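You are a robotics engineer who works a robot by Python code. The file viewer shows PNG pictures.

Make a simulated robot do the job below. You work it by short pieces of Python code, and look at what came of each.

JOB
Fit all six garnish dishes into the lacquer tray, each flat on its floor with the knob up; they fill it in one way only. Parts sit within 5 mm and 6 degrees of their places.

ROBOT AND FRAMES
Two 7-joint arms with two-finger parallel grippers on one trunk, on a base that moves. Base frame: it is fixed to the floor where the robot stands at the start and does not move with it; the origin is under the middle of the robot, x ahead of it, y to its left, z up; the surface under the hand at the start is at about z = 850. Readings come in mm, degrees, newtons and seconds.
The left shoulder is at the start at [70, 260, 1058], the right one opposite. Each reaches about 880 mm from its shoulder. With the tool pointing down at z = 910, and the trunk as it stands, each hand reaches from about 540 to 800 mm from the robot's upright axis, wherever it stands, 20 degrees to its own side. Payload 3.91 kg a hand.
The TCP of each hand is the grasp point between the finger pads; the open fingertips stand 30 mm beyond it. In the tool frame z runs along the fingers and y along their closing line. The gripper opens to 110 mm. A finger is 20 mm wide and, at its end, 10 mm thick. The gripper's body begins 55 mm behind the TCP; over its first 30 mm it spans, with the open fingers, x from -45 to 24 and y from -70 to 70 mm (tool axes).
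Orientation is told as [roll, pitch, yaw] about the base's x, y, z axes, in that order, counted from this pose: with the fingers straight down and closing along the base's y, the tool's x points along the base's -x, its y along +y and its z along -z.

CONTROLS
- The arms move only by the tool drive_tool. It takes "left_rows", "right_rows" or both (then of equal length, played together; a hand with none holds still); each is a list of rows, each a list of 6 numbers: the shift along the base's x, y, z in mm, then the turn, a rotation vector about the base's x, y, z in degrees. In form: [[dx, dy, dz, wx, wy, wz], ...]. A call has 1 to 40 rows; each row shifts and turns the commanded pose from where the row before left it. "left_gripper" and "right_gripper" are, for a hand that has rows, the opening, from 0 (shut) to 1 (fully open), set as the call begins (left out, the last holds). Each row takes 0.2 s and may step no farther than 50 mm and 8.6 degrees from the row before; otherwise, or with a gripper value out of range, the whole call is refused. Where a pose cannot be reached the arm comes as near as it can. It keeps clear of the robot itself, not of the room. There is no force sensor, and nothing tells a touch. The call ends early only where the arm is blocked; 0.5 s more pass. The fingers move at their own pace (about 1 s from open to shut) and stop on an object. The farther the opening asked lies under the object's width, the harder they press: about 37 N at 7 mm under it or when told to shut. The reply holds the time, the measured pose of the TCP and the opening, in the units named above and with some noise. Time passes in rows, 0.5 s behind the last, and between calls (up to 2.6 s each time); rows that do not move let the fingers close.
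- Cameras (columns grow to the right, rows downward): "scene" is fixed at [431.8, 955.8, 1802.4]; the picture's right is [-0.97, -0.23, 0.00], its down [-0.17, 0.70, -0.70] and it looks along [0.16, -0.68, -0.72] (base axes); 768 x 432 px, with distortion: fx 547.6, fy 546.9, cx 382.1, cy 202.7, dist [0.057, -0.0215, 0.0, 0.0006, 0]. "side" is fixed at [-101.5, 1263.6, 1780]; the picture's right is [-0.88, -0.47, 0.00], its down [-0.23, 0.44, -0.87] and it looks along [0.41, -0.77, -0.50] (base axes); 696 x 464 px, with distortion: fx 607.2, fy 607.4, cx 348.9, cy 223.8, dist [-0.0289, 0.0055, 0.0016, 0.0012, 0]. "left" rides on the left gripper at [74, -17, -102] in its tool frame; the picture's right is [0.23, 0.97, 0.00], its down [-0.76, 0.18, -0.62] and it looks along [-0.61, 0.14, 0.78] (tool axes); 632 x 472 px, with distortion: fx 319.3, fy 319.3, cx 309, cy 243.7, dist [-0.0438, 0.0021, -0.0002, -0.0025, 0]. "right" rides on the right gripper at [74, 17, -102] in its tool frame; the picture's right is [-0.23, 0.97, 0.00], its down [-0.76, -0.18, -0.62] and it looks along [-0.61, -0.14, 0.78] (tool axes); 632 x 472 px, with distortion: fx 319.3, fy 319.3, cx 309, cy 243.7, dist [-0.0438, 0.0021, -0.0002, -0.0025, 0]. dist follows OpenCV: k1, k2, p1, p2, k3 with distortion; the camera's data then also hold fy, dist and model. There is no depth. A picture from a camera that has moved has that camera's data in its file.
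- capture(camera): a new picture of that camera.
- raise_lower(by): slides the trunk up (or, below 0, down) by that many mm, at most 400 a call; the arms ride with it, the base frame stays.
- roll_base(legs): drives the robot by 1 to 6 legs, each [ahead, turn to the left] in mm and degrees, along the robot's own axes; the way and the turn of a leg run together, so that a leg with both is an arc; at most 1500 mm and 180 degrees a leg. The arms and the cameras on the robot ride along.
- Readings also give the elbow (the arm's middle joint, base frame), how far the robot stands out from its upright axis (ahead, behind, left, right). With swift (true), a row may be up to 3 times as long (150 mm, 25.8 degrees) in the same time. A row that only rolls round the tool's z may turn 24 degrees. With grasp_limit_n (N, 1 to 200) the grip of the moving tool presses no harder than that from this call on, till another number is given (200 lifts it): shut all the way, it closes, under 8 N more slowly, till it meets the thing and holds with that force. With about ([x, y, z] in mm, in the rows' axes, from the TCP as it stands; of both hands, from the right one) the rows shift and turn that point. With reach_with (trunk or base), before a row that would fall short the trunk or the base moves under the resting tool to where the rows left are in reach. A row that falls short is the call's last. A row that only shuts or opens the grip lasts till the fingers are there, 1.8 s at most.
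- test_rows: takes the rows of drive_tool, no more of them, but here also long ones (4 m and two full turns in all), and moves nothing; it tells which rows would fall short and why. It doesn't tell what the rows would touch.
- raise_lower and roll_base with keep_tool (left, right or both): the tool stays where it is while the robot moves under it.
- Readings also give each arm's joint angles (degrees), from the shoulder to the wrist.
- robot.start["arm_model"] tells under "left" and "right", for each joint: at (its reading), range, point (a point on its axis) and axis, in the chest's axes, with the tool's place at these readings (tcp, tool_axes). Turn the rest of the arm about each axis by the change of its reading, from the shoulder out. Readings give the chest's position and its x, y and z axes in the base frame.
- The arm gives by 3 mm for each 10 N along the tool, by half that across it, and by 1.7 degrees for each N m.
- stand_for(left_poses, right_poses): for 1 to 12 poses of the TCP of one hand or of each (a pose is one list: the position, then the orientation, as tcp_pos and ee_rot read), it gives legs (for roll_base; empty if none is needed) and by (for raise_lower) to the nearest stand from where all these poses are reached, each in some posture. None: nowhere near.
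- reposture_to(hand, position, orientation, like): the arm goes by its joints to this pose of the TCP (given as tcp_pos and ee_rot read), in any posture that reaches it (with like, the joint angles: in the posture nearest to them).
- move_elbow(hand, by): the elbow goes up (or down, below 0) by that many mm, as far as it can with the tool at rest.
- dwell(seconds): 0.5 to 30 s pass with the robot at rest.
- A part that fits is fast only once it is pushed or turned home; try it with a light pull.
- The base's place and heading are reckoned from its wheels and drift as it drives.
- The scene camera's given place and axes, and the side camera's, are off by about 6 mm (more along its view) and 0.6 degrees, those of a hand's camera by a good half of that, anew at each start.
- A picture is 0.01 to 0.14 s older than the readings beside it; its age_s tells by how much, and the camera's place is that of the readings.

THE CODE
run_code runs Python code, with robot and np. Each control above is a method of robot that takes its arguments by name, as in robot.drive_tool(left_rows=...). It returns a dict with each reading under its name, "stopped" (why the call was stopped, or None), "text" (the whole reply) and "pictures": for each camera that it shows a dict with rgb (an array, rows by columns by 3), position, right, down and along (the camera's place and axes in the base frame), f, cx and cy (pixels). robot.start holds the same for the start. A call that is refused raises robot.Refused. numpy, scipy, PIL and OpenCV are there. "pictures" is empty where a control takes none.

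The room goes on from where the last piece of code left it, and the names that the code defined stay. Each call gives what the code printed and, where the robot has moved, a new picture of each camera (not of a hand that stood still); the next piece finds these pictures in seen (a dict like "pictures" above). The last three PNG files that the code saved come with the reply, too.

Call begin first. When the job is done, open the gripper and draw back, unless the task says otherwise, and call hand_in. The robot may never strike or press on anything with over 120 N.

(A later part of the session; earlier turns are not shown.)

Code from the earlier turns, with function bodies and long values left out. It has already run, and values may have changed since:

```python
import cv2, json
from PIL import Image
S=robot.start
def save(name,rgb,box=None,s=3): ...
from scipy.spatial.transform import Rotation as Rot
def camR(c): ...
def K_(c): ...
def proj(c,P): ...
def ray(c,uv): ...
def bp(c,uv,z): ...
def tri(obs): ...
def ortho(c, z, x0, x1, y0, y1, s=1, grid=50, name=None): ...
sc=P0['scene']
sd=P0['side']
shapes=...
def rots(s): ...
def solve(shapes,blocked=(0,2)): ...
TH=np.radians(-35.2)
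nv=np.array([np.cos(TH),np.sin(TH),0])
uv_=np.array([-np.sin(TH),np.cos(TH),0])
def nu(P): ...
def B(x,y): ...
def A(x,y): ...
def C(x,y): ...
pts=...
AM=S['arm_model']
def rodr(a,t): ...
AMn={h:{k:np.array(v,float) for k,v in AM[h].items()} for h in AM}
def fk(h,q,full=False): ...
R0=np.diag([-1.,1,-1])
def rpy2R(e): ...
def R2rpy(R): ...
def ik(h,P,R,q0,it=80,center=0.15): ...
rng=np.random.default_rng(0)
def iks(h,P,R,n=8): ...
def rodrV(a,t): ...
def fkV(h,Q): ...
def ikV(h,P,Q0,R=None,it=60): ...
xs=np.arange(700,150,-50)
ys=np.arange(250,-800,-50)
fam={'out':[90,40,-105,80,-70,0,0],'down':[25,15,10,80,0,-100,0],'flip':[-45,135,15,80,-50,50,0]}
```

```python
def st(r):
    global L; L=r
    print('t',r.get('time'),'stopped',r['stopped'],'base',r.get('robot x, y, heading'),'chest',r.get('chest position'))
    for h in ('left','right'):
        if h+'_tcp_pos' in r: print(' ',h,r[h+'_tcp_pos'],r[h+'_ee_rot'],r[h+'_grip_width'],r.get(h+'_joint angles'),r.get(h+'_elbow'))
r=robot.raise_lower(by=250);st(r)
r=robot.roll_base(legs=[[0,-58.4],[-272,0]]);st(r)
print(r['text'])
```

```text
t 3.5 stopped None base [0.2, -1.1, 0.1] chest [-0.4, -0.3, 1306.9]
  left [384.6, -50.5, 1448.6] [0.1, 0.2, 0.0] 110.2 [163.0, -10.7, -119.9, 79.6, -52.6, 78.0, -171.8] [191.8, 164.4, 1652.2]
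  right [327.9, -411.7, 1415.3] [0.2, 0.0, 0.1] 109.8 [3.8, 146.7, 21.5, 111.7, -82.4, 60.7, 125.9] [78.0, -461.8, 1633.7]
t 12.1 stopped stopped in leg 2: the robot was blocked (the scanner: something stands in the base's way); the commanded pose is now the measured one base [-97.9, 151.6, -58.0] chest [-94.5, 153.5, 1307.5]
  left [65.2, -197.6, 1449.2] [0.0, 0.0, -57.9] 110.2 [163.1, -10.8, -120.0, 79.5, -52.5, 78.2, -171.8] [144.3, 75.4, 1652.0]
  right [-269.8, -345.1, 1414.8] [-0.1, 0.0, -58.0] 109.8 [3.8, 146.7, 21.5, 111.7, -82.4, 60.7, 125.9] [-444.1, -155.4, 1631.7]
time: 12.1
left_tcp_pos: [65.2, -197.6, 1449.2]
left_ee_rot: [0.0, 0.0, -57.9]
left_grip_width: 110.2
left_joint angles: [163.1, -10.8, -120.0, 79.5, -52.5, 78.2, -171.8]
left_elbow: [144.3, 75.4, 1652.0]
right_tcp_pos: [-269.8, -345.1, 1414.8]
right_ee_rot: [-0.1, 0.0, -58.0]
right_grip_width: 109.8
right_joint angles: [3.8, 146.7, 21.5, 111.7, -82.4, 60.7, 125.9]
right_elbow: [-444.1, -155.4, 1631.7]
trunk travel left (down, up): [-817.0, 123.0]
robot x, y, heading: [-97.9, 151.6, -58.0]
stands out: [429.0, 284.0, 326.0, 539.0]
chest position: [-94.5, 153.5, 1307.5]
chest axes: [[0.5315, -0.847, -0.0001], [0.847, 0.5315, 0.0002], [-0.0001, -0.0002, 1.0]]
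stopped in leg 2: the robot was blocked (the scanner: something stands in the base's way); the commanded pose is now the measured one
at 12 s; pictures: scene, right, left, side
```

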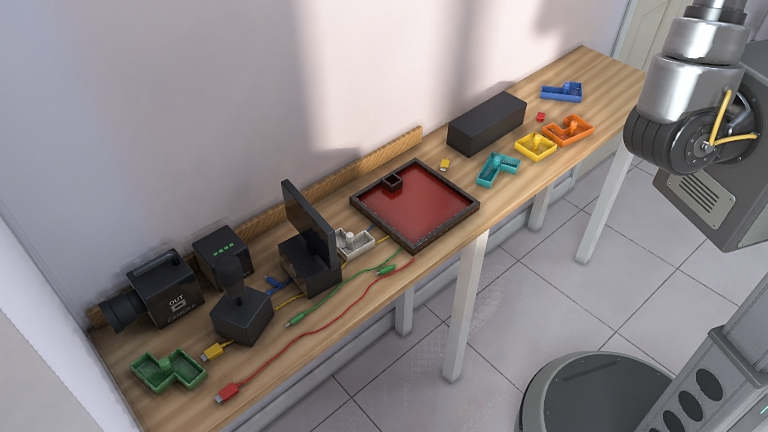

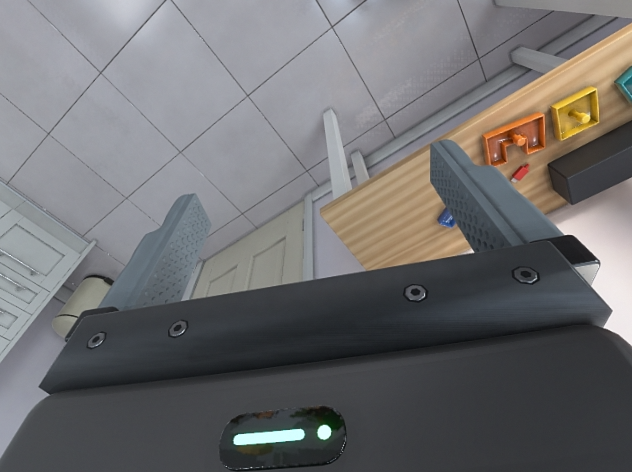

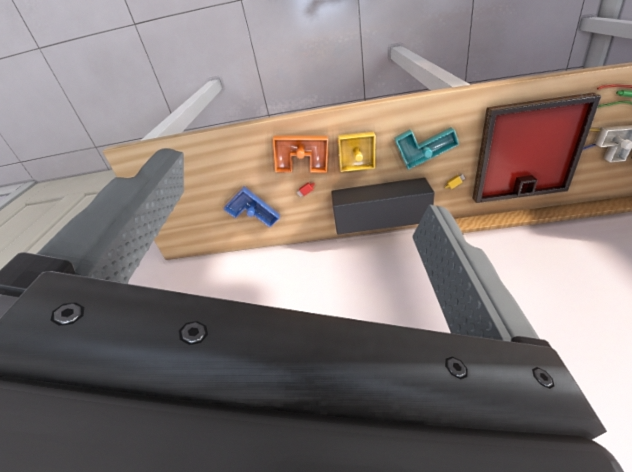

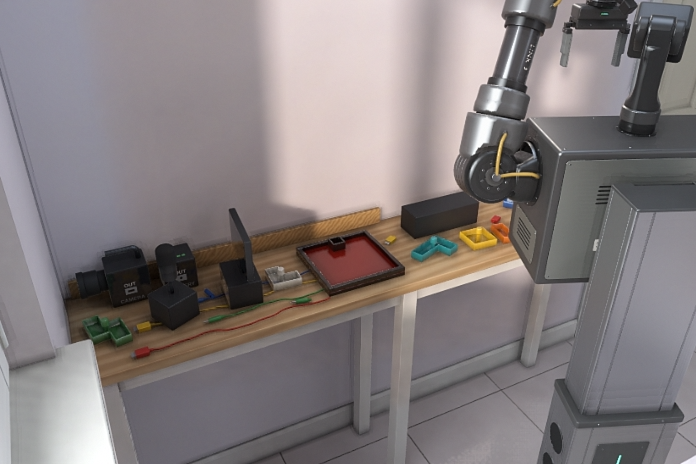

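```python
c=seen['right']
save('a.png',c['rgb'],(0,0,320,400),3)
for p in [(0,181),(45,213),(92,243),(96,243),(312,192),(250,233),(205,260)]:
    print(p,nu(bp(c,p,0)[0]),nu(bp(c,p,100)[0]))
print(nu(np.r_[L['robot x, y, heading'][:2],0]))
ortho(c,0,-1800,600,-2000,600,0.4,200,'b.png')
```

```text
(0, 181) [ -438.1 -2199.9     0. ] [ -414.8 -2080.7   100. ]
(45, 213) [ -181.  -2199.6     0. ] [ -174.6 -2080.5   100. ]
(92, 243) [  108.2 -2177.1     0. ] [   95.5 -2059.4   100. ]
(96, 243) [  123.1 -2156.5     0. ] [  109.4 -2040.1   100. ]
(312, 192) [ 615.8 -876.7    0. ] [ 569.7 -844.7  100. ]
(250, 233) [  624.6 -1333.5     0. ] [  577.9 -1271.4   100. ]
(205, 260) [  615.4 -1710.2     0. ] [  569.3 -1623.3   100. ]
[-167.4   67.4    0. ]
at 12 s; pictures: a.png, b.png
```

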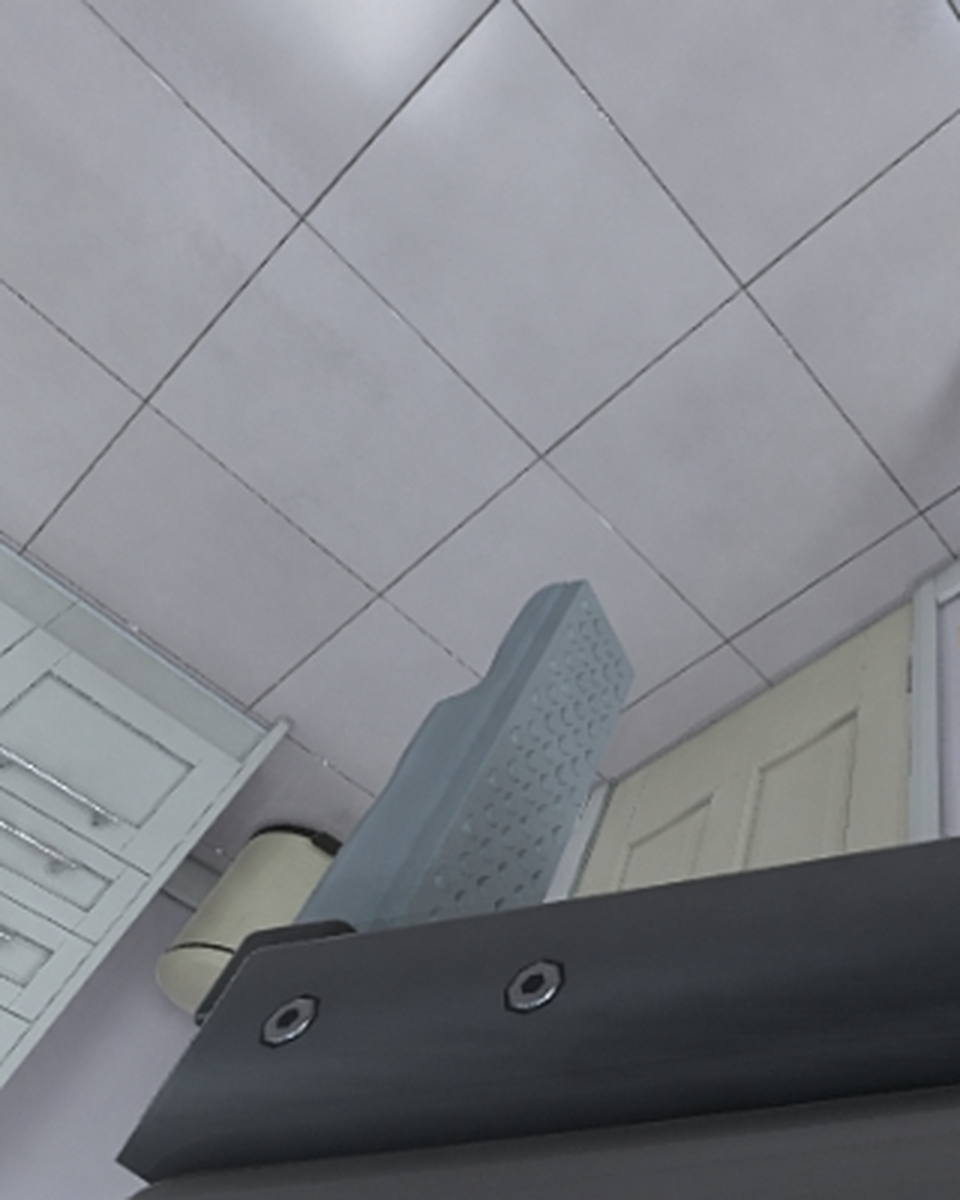

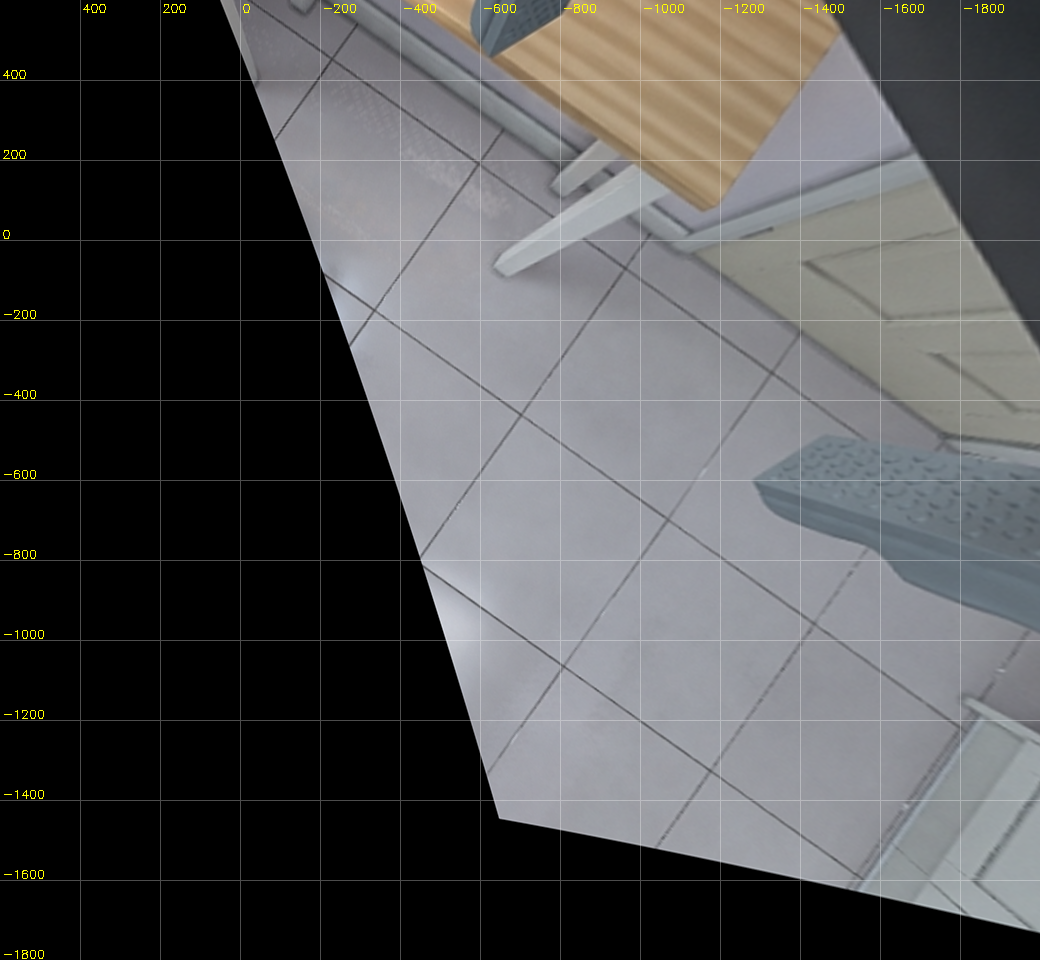

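```python
r=robot.drive_tool(right_rows=[[0,0,0,0,0,15]]*12);st(r)
c=r['pictures']['right'] if 'right' in r['pictures'] else robot.capture(camera='right')['pictures']['right']
ortho(c,0,-1800,600,-800,1600,0.4,200,'b.png')
```

```text
t 14.9 stopped None base [-97.9, 151.6, -58.0] chest [-94.7, 153.5, 1307.4]
  left [65.1, -197.7, 1449.2] [0.0, 0.0, -57.9] 110.2 [163.1, -10.8, -120.0, 79.5, -52.5, 78.2, -171.8] [144.3, 75.4, 1652.0]
  right [-270.0, -345.0, 1414.9] [0.0, -0.1, 122.2] 109.8 [3.8, 146.7, 21.6, 111.6, -82.6, 60.8, -54.4] [-444.1, -155.4, 1631.7]
at 15 s; pictures: scene, right, side, b.png
```

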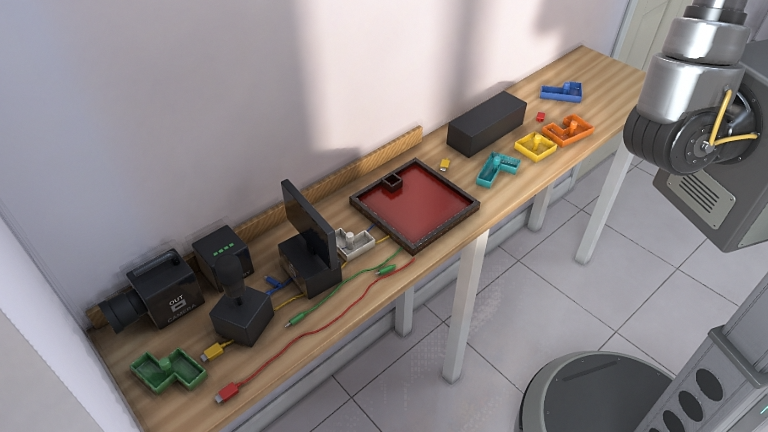

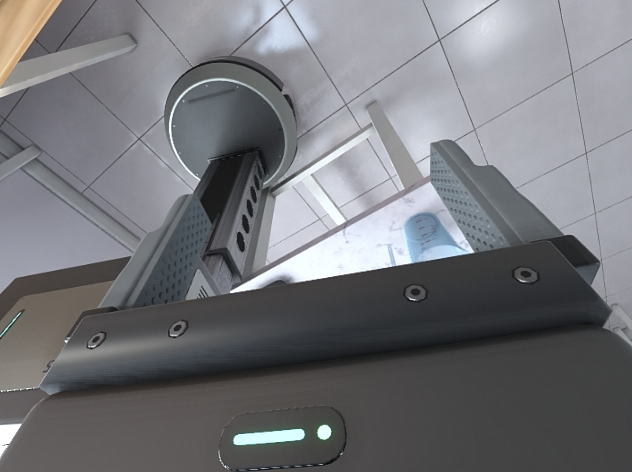

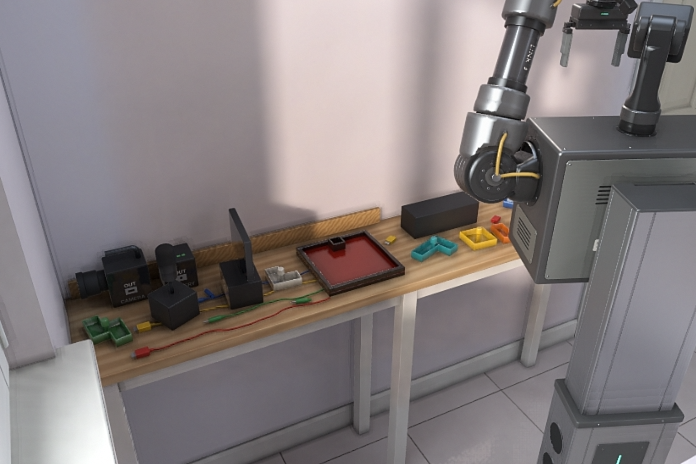

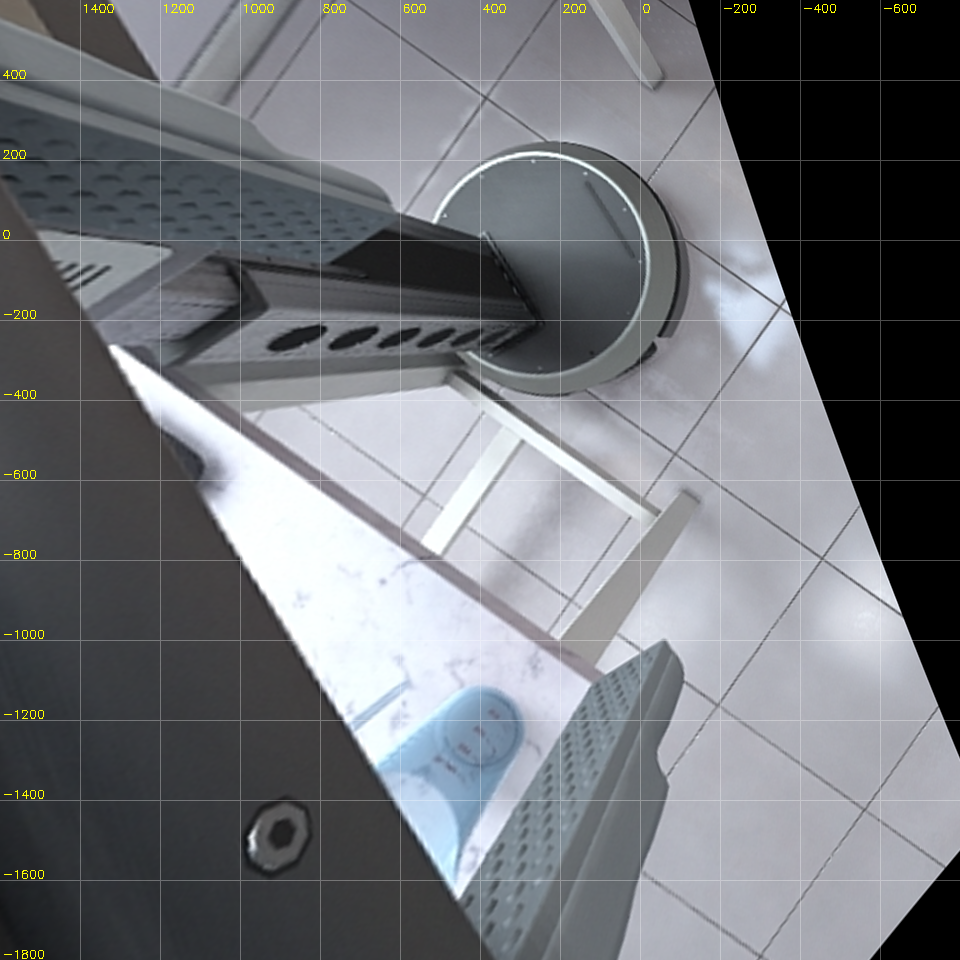

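```python
r=robot.roll_base(legs=[[85,0]]);st(r)
def chest():
    return np.array(L['chest position']),np.array(L['chest axes']).T
def tcp(h): return np.array(L[h+'_tcp_pos'],float),rpy2R(L[h+'_ee_rot'])
def Rz(a): return Rot.from_euler('z',a,degrees=True).as_matrix()
cp,cR=chest();print(cR)
tg={}
for h,sg in (('right',-1),('left',1)):
    q0=np.array(L[h+'_joint angles'])
    p,Rt=fk(h,q0);print(h,cR@p+cp,tcp(h)[0])
    Pc=np.array([[400,sg*380,-80.]]);Rc=Rz(-sg*70)@R0
    Q,mg,pts=ikV(h,Pc,np.array([[90,40,-105,80,-70,0,80.]]),Rc)
    print(Q,mg);tg[h]=(cR@Pc[0]+cp,cR@Rc,Q[0])
    T=np.linspace(0,1,8)[:,None];P,Rt,pts,_=fkV(h,q0+(Q[0]-q0)*T)
    for a,b in zip(P,pts): print(nu(cR@a+cp),nu(cR@b[3]+cp),nu(cR@b[4]+cp))
```

```text
t 16.7 stopped None base [-50.4, 82.2, -58.0] chest [-49.8, 80.7, 1307.5]
  left [110.8, -270.9, 1448.1] [0.0, 0.0, -57.9] 110.2 [163.1, -10.8, -120.1, 79.5, -52.5, 78.3, -171.8] [190.9, 3.2, 1654.5]
  right [-225.3, -415.6, 1415.1] [-0.1, -0.2, 121.9] 109.8 [3.7, 146.8, 21.5, 111.6, -82.6, 60.9, -54.2] [-395.2, -226.6, 1627.6]
[[ 0.53  0.85 -0.  ]
 [-0.85  0.53  0.  ]
 [ 0.    0.    1.  ]]
right [-224.94 -415.35 1415.84] [-225.3 -415.6 1415.1]
[[ 149.57   51.46 -133.84  125.79  -76.22   31.02   84.31]] [7.78]
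[  55.6 -469.1 1415.8] [-192.6 -414.8 1631.6] [  40.9 -403.6 1643.7]
[ -26.6 -530.4 1373.9] [-303.3 -453.5 1555.7] [ -79.4 -498.4 1607.3]
[ -46.8 -548.7 1292.2] [-350.1 -497.8 1451.6] [-136.5 -565.2 1519.7]
[  -4.8 -530.1 1220.3] [-328.1 -544.7 1360.9] [-112.1 -597.9 1434. ]
[  61.6 -488.2 1184. ] [-257.1 -584.6 1318.8] [ -34.9 -591.1 1392.3]
[ 114.6 -447.2 1177.8] [-172.7 -604.6 1340. ] [  46.5 -549.3 1400.8]
[ 139.6 -435.7 1190.5] [-111.2 -593.5 1414.9] [  97.6 -490.3 1438.2]
[ 134.7 -467.9 1227.7] [ -97.1 -546.3 1515.2] [ 108.1 -438.  1484. ]
left [ 110.87 -270.76 1449.79] [ 110.8 -270.9 1448.1]
[[ 149.59   51.38 -133.81  125.8   -76.19   31.06   84.39]] [7.81]
[ 246.7 -157.3 1449.8] [ 152.1  113.8 1654. ] [ 181.6 -118.5 1655.6]
[ 301.8 -108.3 1446.3] [ 189.3  161.4 1659.6] [ 231.7  -68.8 1658.4]
[ 350.5  -53.4 1430.9] [ 224.3  211.1 1655.7] [ 277.7  -16.9 1650.1]
[ 390.     5.5 1404.5] [ 255.8  261.7 1642.9] [ 317.5   36.1 1631.5]
[ 418.3   65.8 1368.7] [ 282.3  312.2 1621.6] [ 349.5   88.7 1603.8]
[ 434.4  125.3 1325.7] [ 302.8  361.7 1592.6] [ 372.5  139.5 1568.8]
[ 437.7  181.7 1277.9] [ 316.4  409.1 1556.8] [ 385.7  187.3 1528.2]
[ 428.7  233.  1227.9] [ 322.2  453.4 1515.6] [ 388.6  231.  1484.3]
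at 17 s; pictures: scene, right, left, side
```

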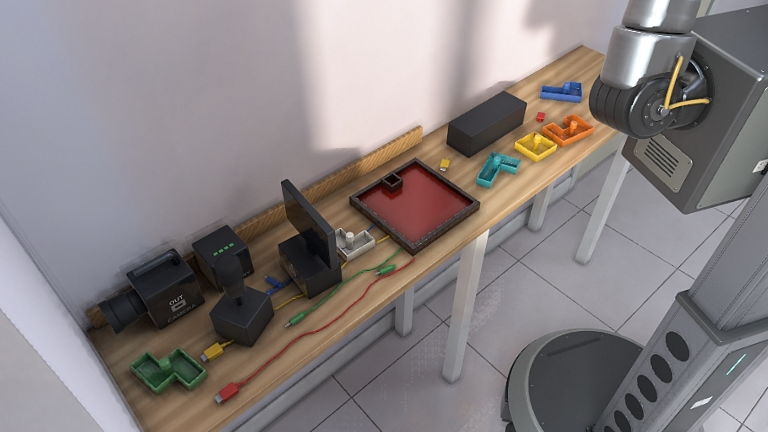

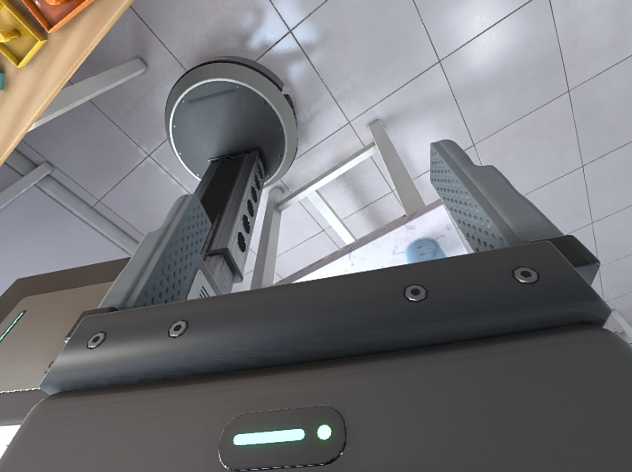

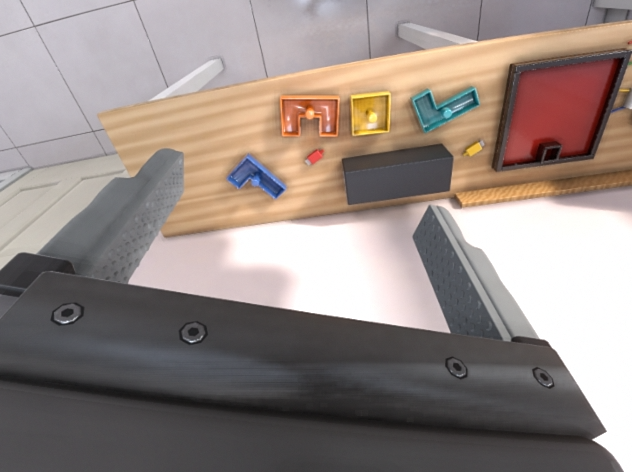

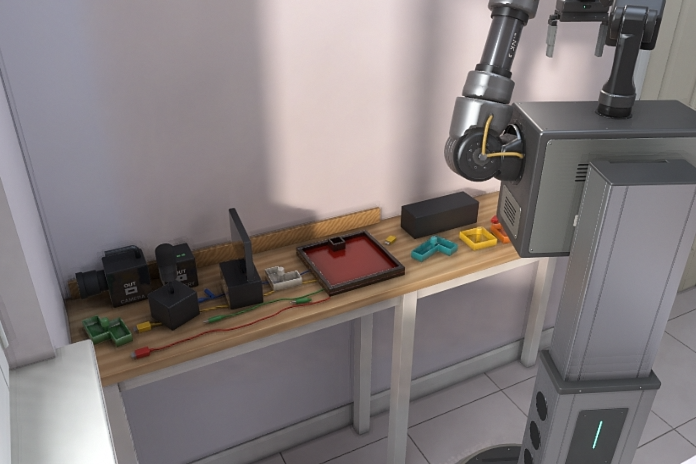

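```python
r=robot.raise_lower(by=85);st(r)
def goto_base(n_,u_,hrel):
    x,y,hd=L['robot x, y, heading'];T=nv*n_+uv_*u_;d=T[:2]-[x,y]
    a=np.degrees(np.arctan2(d[1],d[0]));w=lambda a:(a+180)%360-180
    legs=[[0,w(a-hd)],[float(np.linalg.norm(d)),0],[0,w(hrel-35.2-a)]]
    print(legs);return legs
legs=goto_base(-55,200,25)
r=robot.roll_base(legs=[[float(a),float(b)] for a,b in legs]);st(r)
```

```text
t 18.4 stopped None base [-50.6, 82.5, -58.0] chest [-49.5, 79.8, 1391.3]
  left [111.2, -272.5, 1533.5] [0.0, 0.1, -57.9] 110.2 [163.0, -10.8, -120.1, 79.5, -52.3, 78.2, -171.6] [189.8, 5.1, 1740.1]
  right [-223.5, -416.0, 1501.3] [-0.1, -0.2, 121.9] 109.8 [3.8, 146.8, 21.4, 111.8, -82.2, 60.8, -53.9] [-395.1, -225.5, 1714.7]
[[0, np.float64(100.96225278052975)], [165.2678633638227, 0], [0, np.float64(-53.16225278052974)]]
t 26.7 stopped None base [58.8, 199.3, -8.1] chest [64.5, 198.6, 1392.7]
  left [437.0, 96.4, 1533.1] [-0.1, 0.1, -7.9] 110.2 [163.1, -10.7, -120.1, 79.6, -52.2, 78.2, -171.5] [276.6, 332.9, 1739.9]
  right [332.3, -255.0, 1500.1] [0.0, -0.1, 171.9] 109.8 [3.9, 146.9, 21.4, 111.7, -82.1, 60.9, -53.9] [78.4, -263.3, 1717.0]
at 27 s; pictures: scene, right, left, side
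```

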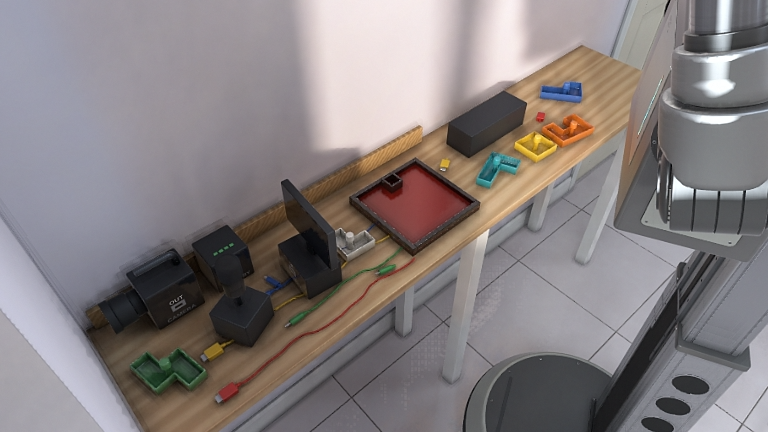

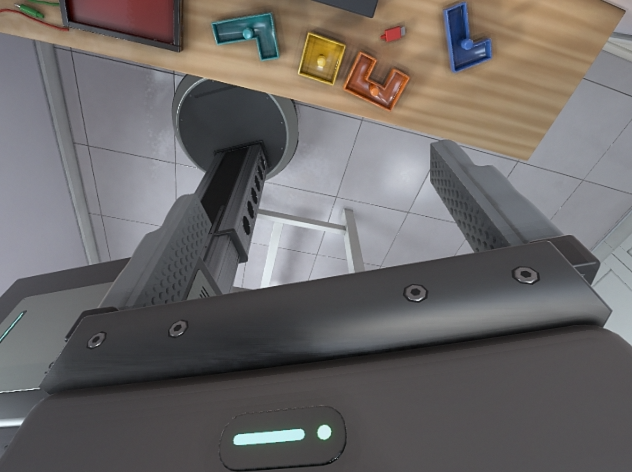

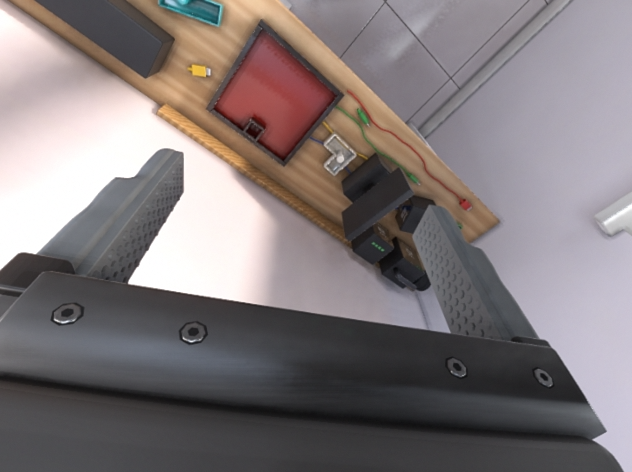

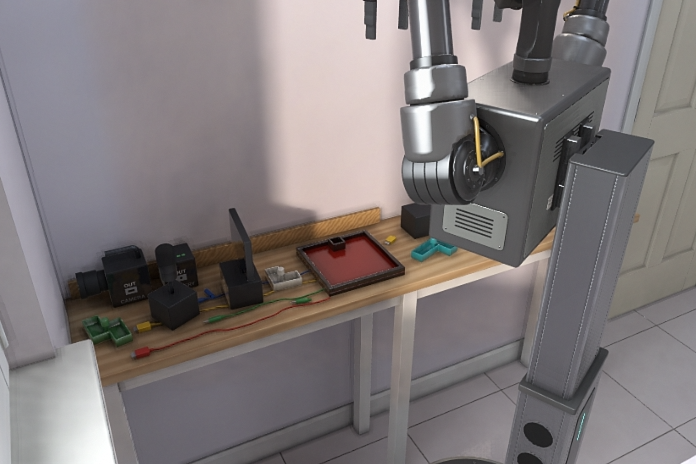

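```python
cp,cR=chest()
for h,Pc,yw in (('left',[430,330,-130.],-60),('right',[380,-330,-270.],70)):
    q0=np.array(L[h+'_joint angles'])
    Pc=np.array([Pc]);Rc=Rz(yw)@R0
    Q,mg,pts=ikV(h,Pc,np.array([[90,40,-105,80,-70,0,80.]]),Rc)
    print(h,Q,mg);tg[h]=(cR@Pc[0]+cp,cR@Rc,Q[0])
    T=np.linspace(0,1,8)[:,None];P,Rt,pts,_=fkV(h,q0+(Q[0]-q0)*T)
    for a,b in zip(P,pts): print(nu(cR@a+cp),nu(cR@b[3]+cp),nu(cR@b[4]+cp))
```

```text
left [[ 136.59   45.15 -128.94  125.13  -69.54   23.64  103.24]] [14.46]
[ 302.2  330.2 1534.6] [  33.6  432.9 1739. ] [ 230.4  306.2 1740.5]
[ 308.1  396.9 1517.5] [  33.4  491.5 1739.2] [ 235.   372.7 1732.1]
[ 306.1  462.3 1490. ] [  30.6  549.8 1730.7] [ 235.1  437.1 1713.6]
[ 295.5  523.7 1453.5] [  24.3  606.  1713.9] [ 229.8  497.5 1686.1]
[ 276.   578.9 1410.1] [  13.7  658.7 1689.7] [ 218.6  552.1 1651.3]
[ 247.9  625.8 1362.1] [  -1.6  706.5 1659.2] [ 201.   599.4 1611.2]
[ 212.   662.9 1312. ] [ -22.   748.1 1623.9] [ 177.1  638.4 1567.8]
[ 169.6  689.5 1262.3] [ -47.5  782.3 1585.2] [ 147.3  668.2 1523.4]
right [[ 113.98   50.32 -126.71  135.22  -66.89   -1.53   99.7 ]] [8.78]
[ 417.9  -15.9 1501.4] [ 215.7 -171.7 1717.4] [ 357.4   14.3 1729.1]
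[ 427.5 -117.5 1438.5] [ 194.4 -271.5 1647.1] [ 371.9 -121.8 1677.5]
[ 430.5 -149.5 1338. ] [ 203.5 -333.5 1553. ] [ 392.  -197.9 1582.4]
[ 433.3 -111.7 1240.3] [ 245.4 -351.1 1462. ] [ 422.4 -199.2 1482.5]
[ 429.7  -34.6 1171.9] [ 311.  -327.4 1399.4] [ 450.9 -140.  1411. ]
[ 417.8   40.4 1134.7] [ 382.5 -273.2 1381.8] [ 462.  -53. 1379.]
[ 410.5   82.2 1118.5] [ 439.2 -203.3 1412.3] [ 451.3   27.8 1376.7]
[ 427.    79.7 1122.6] [ 463.9 -132.  1482. ] [ 429.    80.5 1390. ]
at 27 s; pictures: none, as the robot has not moved
```

```python
fl=lambda a:[float(x) for x in a]
P_,R_,Q_=tg['left']
r=robot.reposture_to(hand='left',position=fl(P_),orientation=fl(R2rpy(R_)),like=fl(Q_));st(r)
h='right';q0=np.array(L[h+'_joint angles'])
Pc=np.array([[400,-170,-250.]]);Rc=Rz(70)@R0
Q,mg,pts=ikV(h,Pc,np.array([[90,40,-105,80,-70,0,80.]]),Rc)
print(h,Q,mg);tg[h]=(cR@Pc[0]+cp,cR@Rc,Q[0])
T=np.linspace(0,1,8)[:,None];P,Rt,pts,_=fkV(h,q0+(Q[0]-q0)*T)
for a,b in zip(P,pts): print(nu(cR@a+cp),nu(cR@b[3]+cp),nu(cR@b[4]+cp))
```

```text
t 32.2 stopped None base [58.8, 199.3, -8.0] chest [64.2, 198.6, 1391.2]
  left [535.6, 465.0, 1261.3] [0.2, -0.2, -67.8] 110.2 [136.3, 45.6, -128.4, 125.3, -69.9, 23.3, 103.3] [413.1, 668.8, 1581.4]
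  right [331.9, -255.4, 1500.0] [-0.1, -0.1, 172.0] 109.8 [3.8, 146.8, 21.4, 111.8, -82.1, 60.9, -53.9] [78.4, -263.3, 1717.0]
right [[ 114.29   21.46 -121.41  130.85  -59.09    3.6   124.08]] [13.15]
[ 417.8  -16.  1500.3] [ 216.4 -171.9 1717. ] [ 358.    14.2 1728.2]
[ 434.3 -105.9 1427.3] [ 209.  -284.3 1627.7] [ 383.1 -132.3 1665.2]
[ 446.7 -106.3 1320.8] [ 239.1 -339.5 1512.7] [ 418.  -194.3 1554.2]
[ 451.2  -25.  1232.8] [ 305.6 -330.  1411.9] [ 460.3 -158.8 1451.5]
[ 432.2   91.1 1186.1] [ 389.4 -264.4 1359. ] [ 485.5  -54.1 1396.1]
[ 391.1  188.2 1166. ] [ 461.1 -163.2 1368.7] [ 471.9   69.9 1387.8]
[ 358.   234.9 1150. ] [ 493.4  -50.6 1433.1] [ 423.5  170.4 1399.9]
[ 371.6  231.1 1142.5] [ 470.6   53.2 1526.9] [ 368.   228.1 1409.8]
at 32 s; pictures: scene, left, side
```

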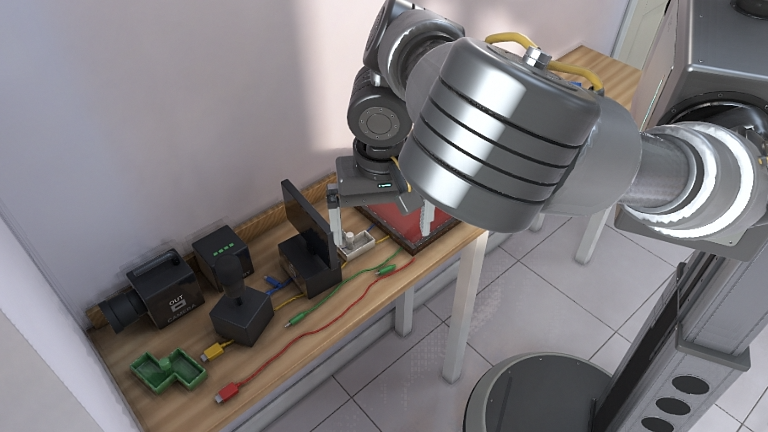

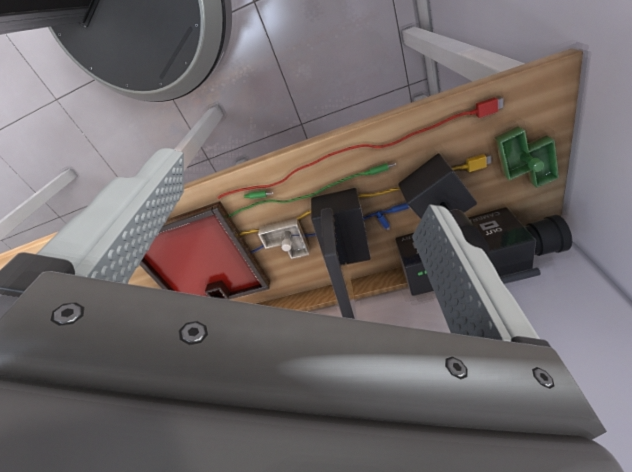

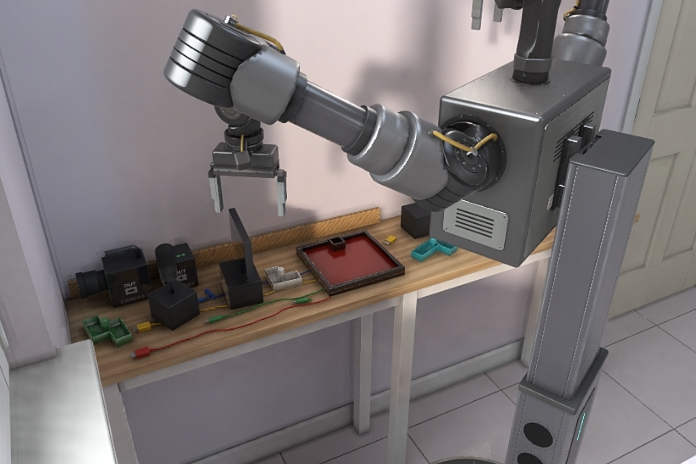

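```python
Pc=np.array([[380,-330,-270.]]);Rc=Rz(70)@R0
Q,mg,pts=ikV('right',Pc,np.array([[90,40,-105,80,-70,0,80.]]),Rc)
r=robot.reposture_to(hand='right',position=fl(cR@Pc[0]+cp),orientation=fl(R2rpy(cR@Rc)),like=fl(Q[0]));st(r)
c=robot.capture(camera='right');print(c.keys(),c['text'])
r=robot.test_rows(right_rows=[[0,100,0,0,0,0]]);print(r['text'],r.keys())
```

```text
t 36.7 stopped None base [58.8, 199.3, -8.0] chest [63.9, 199.2, 1392.2]
  left [535.8, 464.7, 1261.1] [-0.1, -0.2, -67.9] 110.2 [136.3, 45.4, -128.3, 125.1, -70.1, 23.6, 103.2] [412.0, 670.7, 1582.7]
  right [395.6, -181.3, 1123.0] [-0.1, -0.1, 62.0] 109.8 [111.7, 51.3, -122.8, 135.2, -69.7, -1.1, 99.8] [301.6, -377.1, 1469.7]
dict_keys(['stopped', 'text', 'taken', 'pictures']) taken
every row is in reach dict_keys(['stopped', 'text', 'every row is in reach', 'pictures'])
at 37 s; pictures: scene, right, side
```

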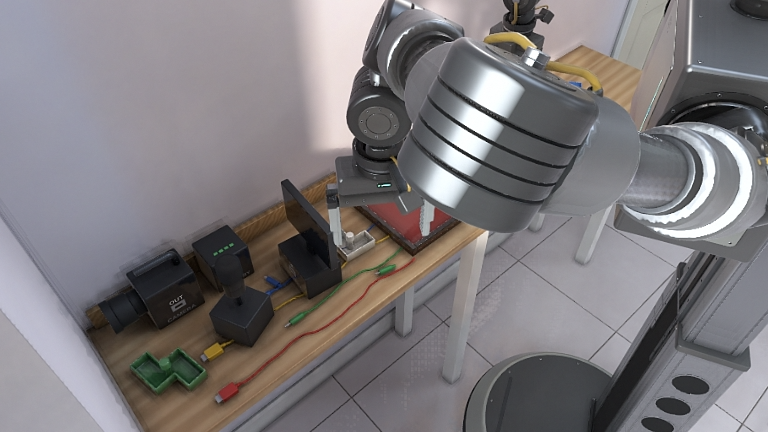

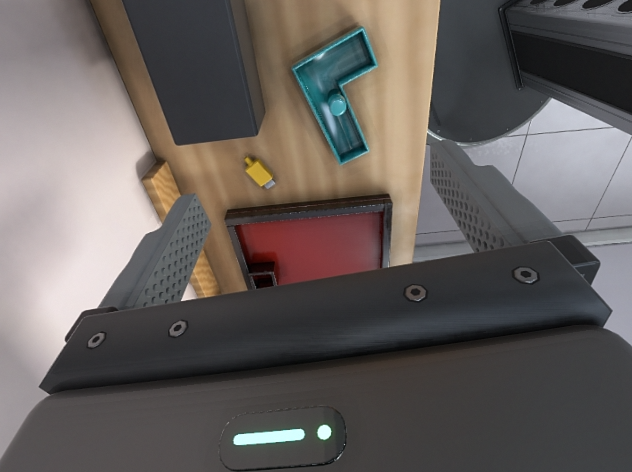

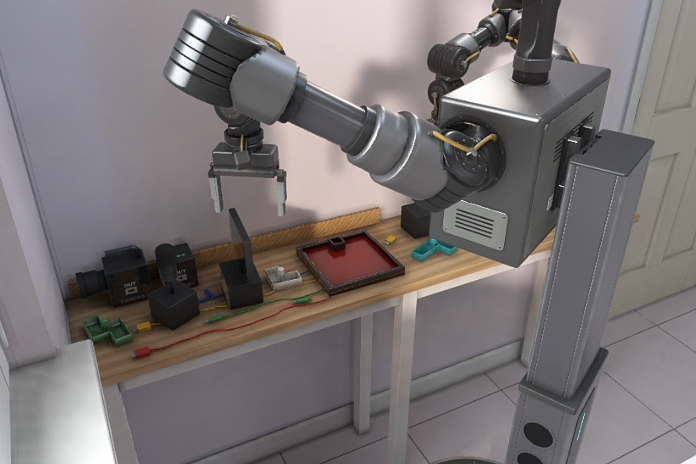

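```python
def W(n_,u_,z): return nv*n_+uv_*u_+np.array([0,0,z*1.])
Rnu=np.c_[nv,uv_,[0,0,1.]]
def RW(yaw): return Rz(yaw-35.2)@R0
def yawrel(h): 
    y=L[h+'_ee_rot'][2]+35.2
    return (y%360) if h=='right' else -((-y+20)%360)+20
def rows_to(h,P,R=None,dyaw=None,v=30,w=8):
    p,Rc=tcp(h);d=np.asarray(P)-p
    if dyaw is None:
        rv=Rot.from_matrix((Rc if R is None else R)@Rc.T).as_rotvec(degrees=True)
        n=int(max(1,np.ceil(np.linalg.norm(d)/v),np.ceil(np.linalg.norm(rv)/w)))
        return [fl(np.r_[d/n,rv/n])]*n
    n=int(max(1,np.ceil(np.linalg.norm(d)/v),np.ceil(abs(dyaw)/w)))
    rows=[fl(np.r_[d/n,0,0,dyaw/n])]*n
    rv=Rot.from_matrix(R@(Rz(dyaw)@Rc).T).as_rotvec(degrees=True)
    if np.linalg.norm(rv)>.25:
        k=int(np.ceil(np.linalg.norm(rv)/w));rows=rows+[fl(np.r_[0,0,0,rv/k])]*k
    return rows
def drive(h,rows,g=None,test=True,quiet=True,**kw):
    global L
    if test:
        for i in [0]:
            t=robot.test_rows(**{h+'_rows':rows[:40]})
            if 'every row is in reach' not in t['text']: raise RuntimeError(t['text'])
    for i in range(0,len(rows),40):
        a={h+'_rows':rows[i:i+40]}
        if g is not None: a[h+'_gripper']=float(g)
        r=robot.drive_tool(**a,**kw);L=r
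        if r['stopped']: st(r);raise RuntimeError(r['stopped'])
    if not quiet: sh(h)
    return r
def sh(h): print(h,'nu',nu(tcp(h)[0]),'rp',L[h+'_ee_rot'][:2],'yaw %.1f'%yawrel(h),'g',L[h+'_grip_width'],'q',np.round(L[h+'_joint angles']),'elb',nu(L[h+'_elbow']))
def go(h,n_,u_,z,yaw=None,g=None,v=30,w=8,quiet=False,**kw):
    y0=yawrel(h);yaw=y0 if yaw is None else yaw
    return drive(h,rows_to(h,W(n_,u_,z),RW(yaw),yaw-y0,v,w),g,quiet=quiet,**kw)
def snap(h,k=4):
    cs=[robot.capture(camera=h)['pictures'][h] for i in range(k)]
    c=dict(cs[-1]);c['rgb']=np.mean([x['rgb'] for x in cs],0).round().astype(np.uint8)
    for a in ('position','right','down','along'): c[a]=np.mean([x[a] for x in cs],0)
    c['sd']=(np.std([x['position'] for x in cs],0),np.degrees(np.std([x['along'] for x in cs],0)));c['hand']=h
    return c
c=snap('right',8);print(c['sd'])
go('right',440,200,1050,90,g=1)
V=[snap('right',6)];print(V[0]['sd'])
save('a.png',V[0]['rgb'],(0,0,632,300),2.4)
```

```text
(array([0., 0., 0.]), array([0., 0., 0.]))
right nu [ 440.   200.3 1049.5] rp [0.1, 0.2] yaw 90.2 g 109.8 q [  98.   31. -120.  117.  -64.   -5.  110.] elb [ 496.8    0.6 1423.1]
(array([0., 0., 0.]), array([0., 0., 0.]))
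at 38 s; pictures: scene, right, side, a.png
```

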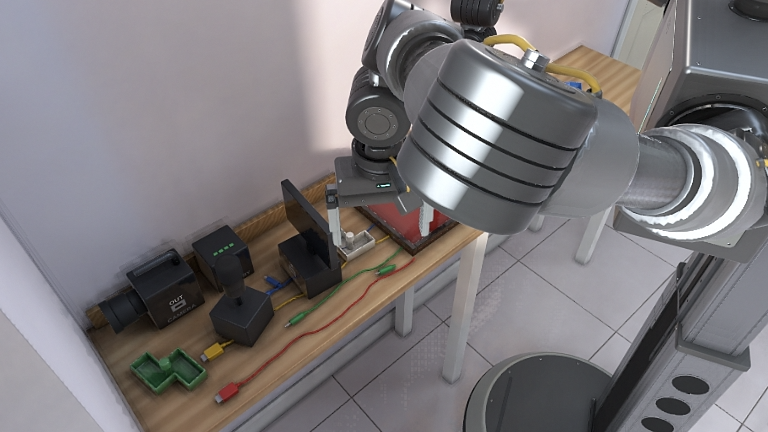

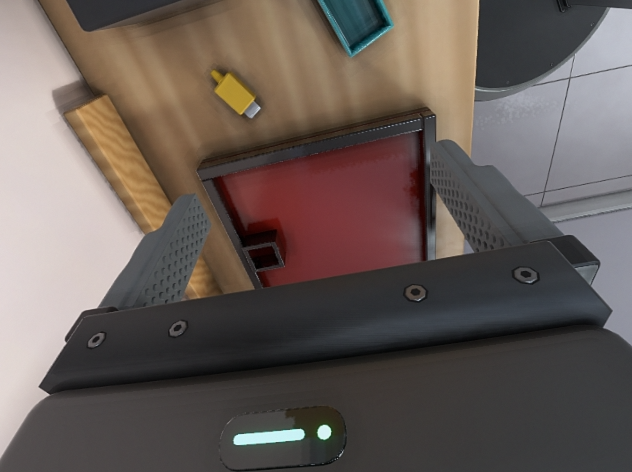

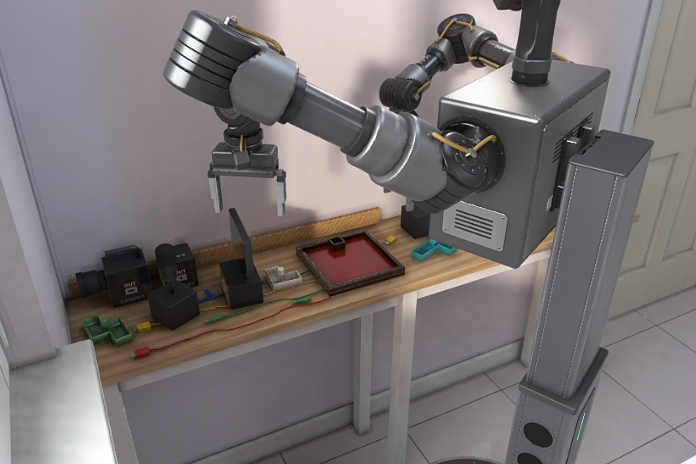

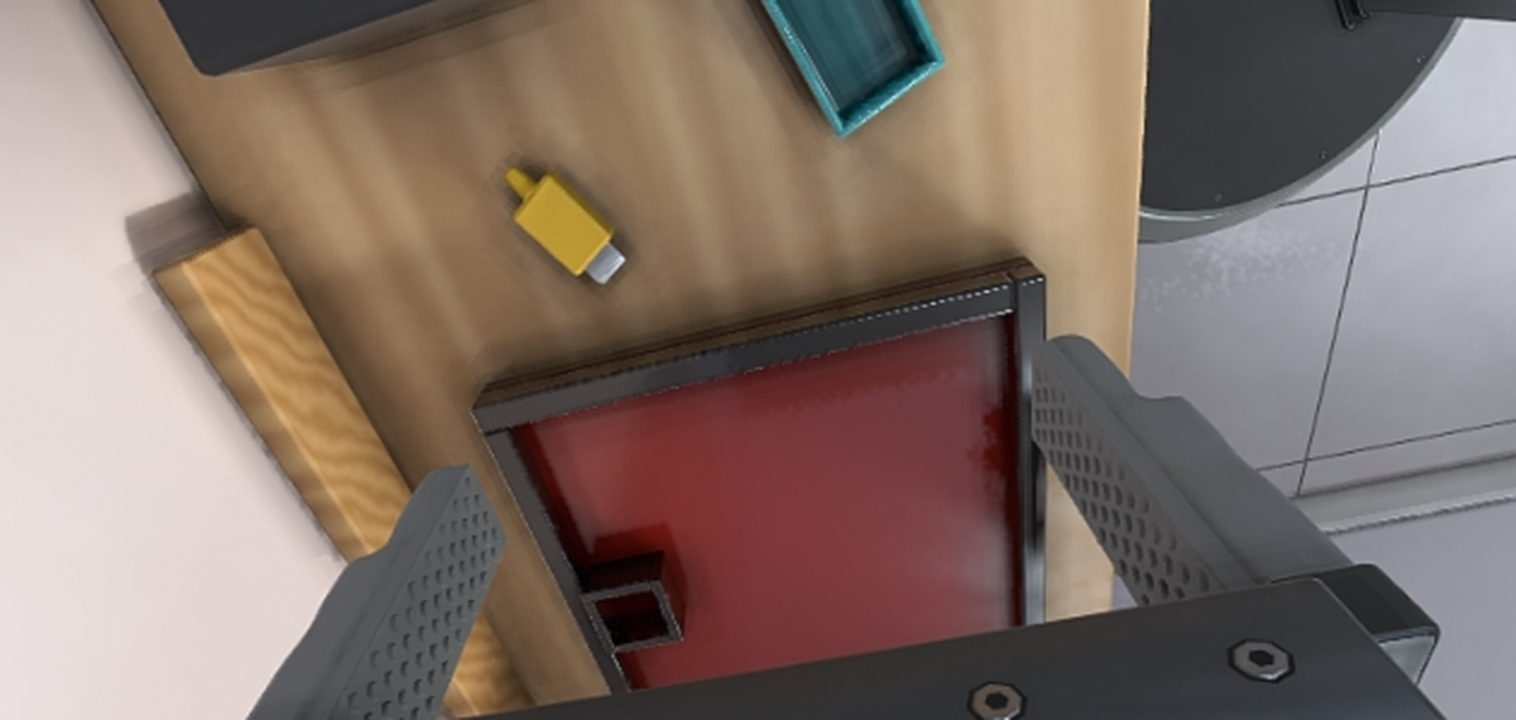

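```python
def snap(h,k=3):
    global L
    cs=[];ps=[];Rs=[]
    for i in range(k):
        r=robot.dwell(seconds=.5);L=dict(r)
        cs.append(robot.capture(camera=h)['pictures'][h]);p,Rt=tcp(h);ps.append(p);Rs.append(Rt)
    c=dict(cs[-1]);c['rgb']=np.mean([x['rgb'] for x in cs],0).round().astype(np.uint8)
    for a in ('position','right','down','along'): c[a]=np.mean([x[a] for x in cs],0)
    c['sd']=(np.std(ps,0),np.degrees(np.std([x['along'] for x in cs],0)));c['hand']=h
    c['p']=np.mean(ps,0);c['R']=Rot.from_matrix(np.array(Rs)).mean().as_matrix();c['g']=L[h+'_grip_width'];c['q']=np.array(L[h+'_joint angles'])
    L[h+'_tcp_pos']=c['p'].round(2).tolist();L[h+'_ee_rot']=R2rpy(c['R']).round(2).tolist()
    return c
c=snap('right',8);print(c['sd']);V=[c]
print(c['R'].T@(c['position']-c['p']),camR(c)@c['R'])
for a in [(440,270,1070,90),(440,290,980,90),(400,330,1070,50),(480,330,1070,140),(490,320,1070,185),(450,400,1080,235),(440,400,1080,275),(440,330,980,270)]:
    try:
        go('right',*a);V.append(snap('right'))
    except RuntimeError as e: print(a,e)
def sheet(cs,name='a.png',box=(0,0,632,300),cols=3,s=1):
    ims=[cv2.resize((c['rgb'] if isinstance(c,dict) else c)[box[1]:box[3],box[0]:box[2]],None,fx=s,fy=s,interpolation=cv2.INTER_CUBIC) for c in cs]
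    while len(ims)%cols: ims.append(ims[0]*0)
    Image.fromarray(np.vstack([np.hstack(ims[i:i+cols]) for i in range(0,len(ims),cols)])).save(name)
sheet(V)
```

```text
(array([0.17, 0.15, 0.07]), array([0.01, 0.02, 0.02]))
[  74.18   17.28 -101.87] [[-0.23  0.97 -0.  ]
 [-0.76 -0.18 -0.62]
 [-0.61 -0.14  0.78]]
right nu [ 439.8  269.  1069.7] rp [0.1, 0.1] yaw 89.8 g 109.8 q [  99.   22. -117.  109.  -65.    1.  113.] elb [ 489.    62.4 1436. ]
right nu [440.3 288.1 981.6] rp [0.1, 0.0] yaw 89.8 g 109.8 q [  89.   17. -120.   98.  -60.   -5.  107.] elb [ 485.8   94.3 1367.4]
right nu [ 401.3  329.4 1071.3] rp [0.0, 0.1] yaw 50.2 g 109.8 q [  96.   13. -110.  105.  -70.    1.  159.] elb [ 477.   123.9 1414.5]
right nu [ 478.9  329.7 1069.6] rp [0.1, 0.0] yaw 140.0 g 109.8 q [ 102.   12. -123.   93.  -59.   11.   57.] elb [ 472.9  120.8 1446.3]
right nu [ 489.1  321.4 1069.8] rp [0.1, -0.2] yaw 185.2 g 109.8 q [ 104.   13. -127.   92.  -56.   12.   11.] elb [ 470.7  117.7 1453.6]
right nu [ 450.5  397.4 1079.5] rp [-0.4, -0.2] yaw 235.0 g 109.8 q [ 104.    1. -128.   85.  -53.   17.  -32.] elb [ 443.3  185.7 1466.7]
right nu [ 439.8  401.3 1079.5] rp [0.1, 0.6] yaw 275.0 g 109.8 q [ 105.   -0. -128.   88.  -52.   16.  -69.] elb [ 438.5  190.3 1471.2]
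right nu [439.4 330.5 980.7] rp [-0.2, 0.0] yaw 269.6 g 109.8 q [  91.    9. -126.   91.  -54.    1.  -71.] elb [ 470.6  141.6 1382.6]
at 69 s; pictures: scene, right, side, a.png
```

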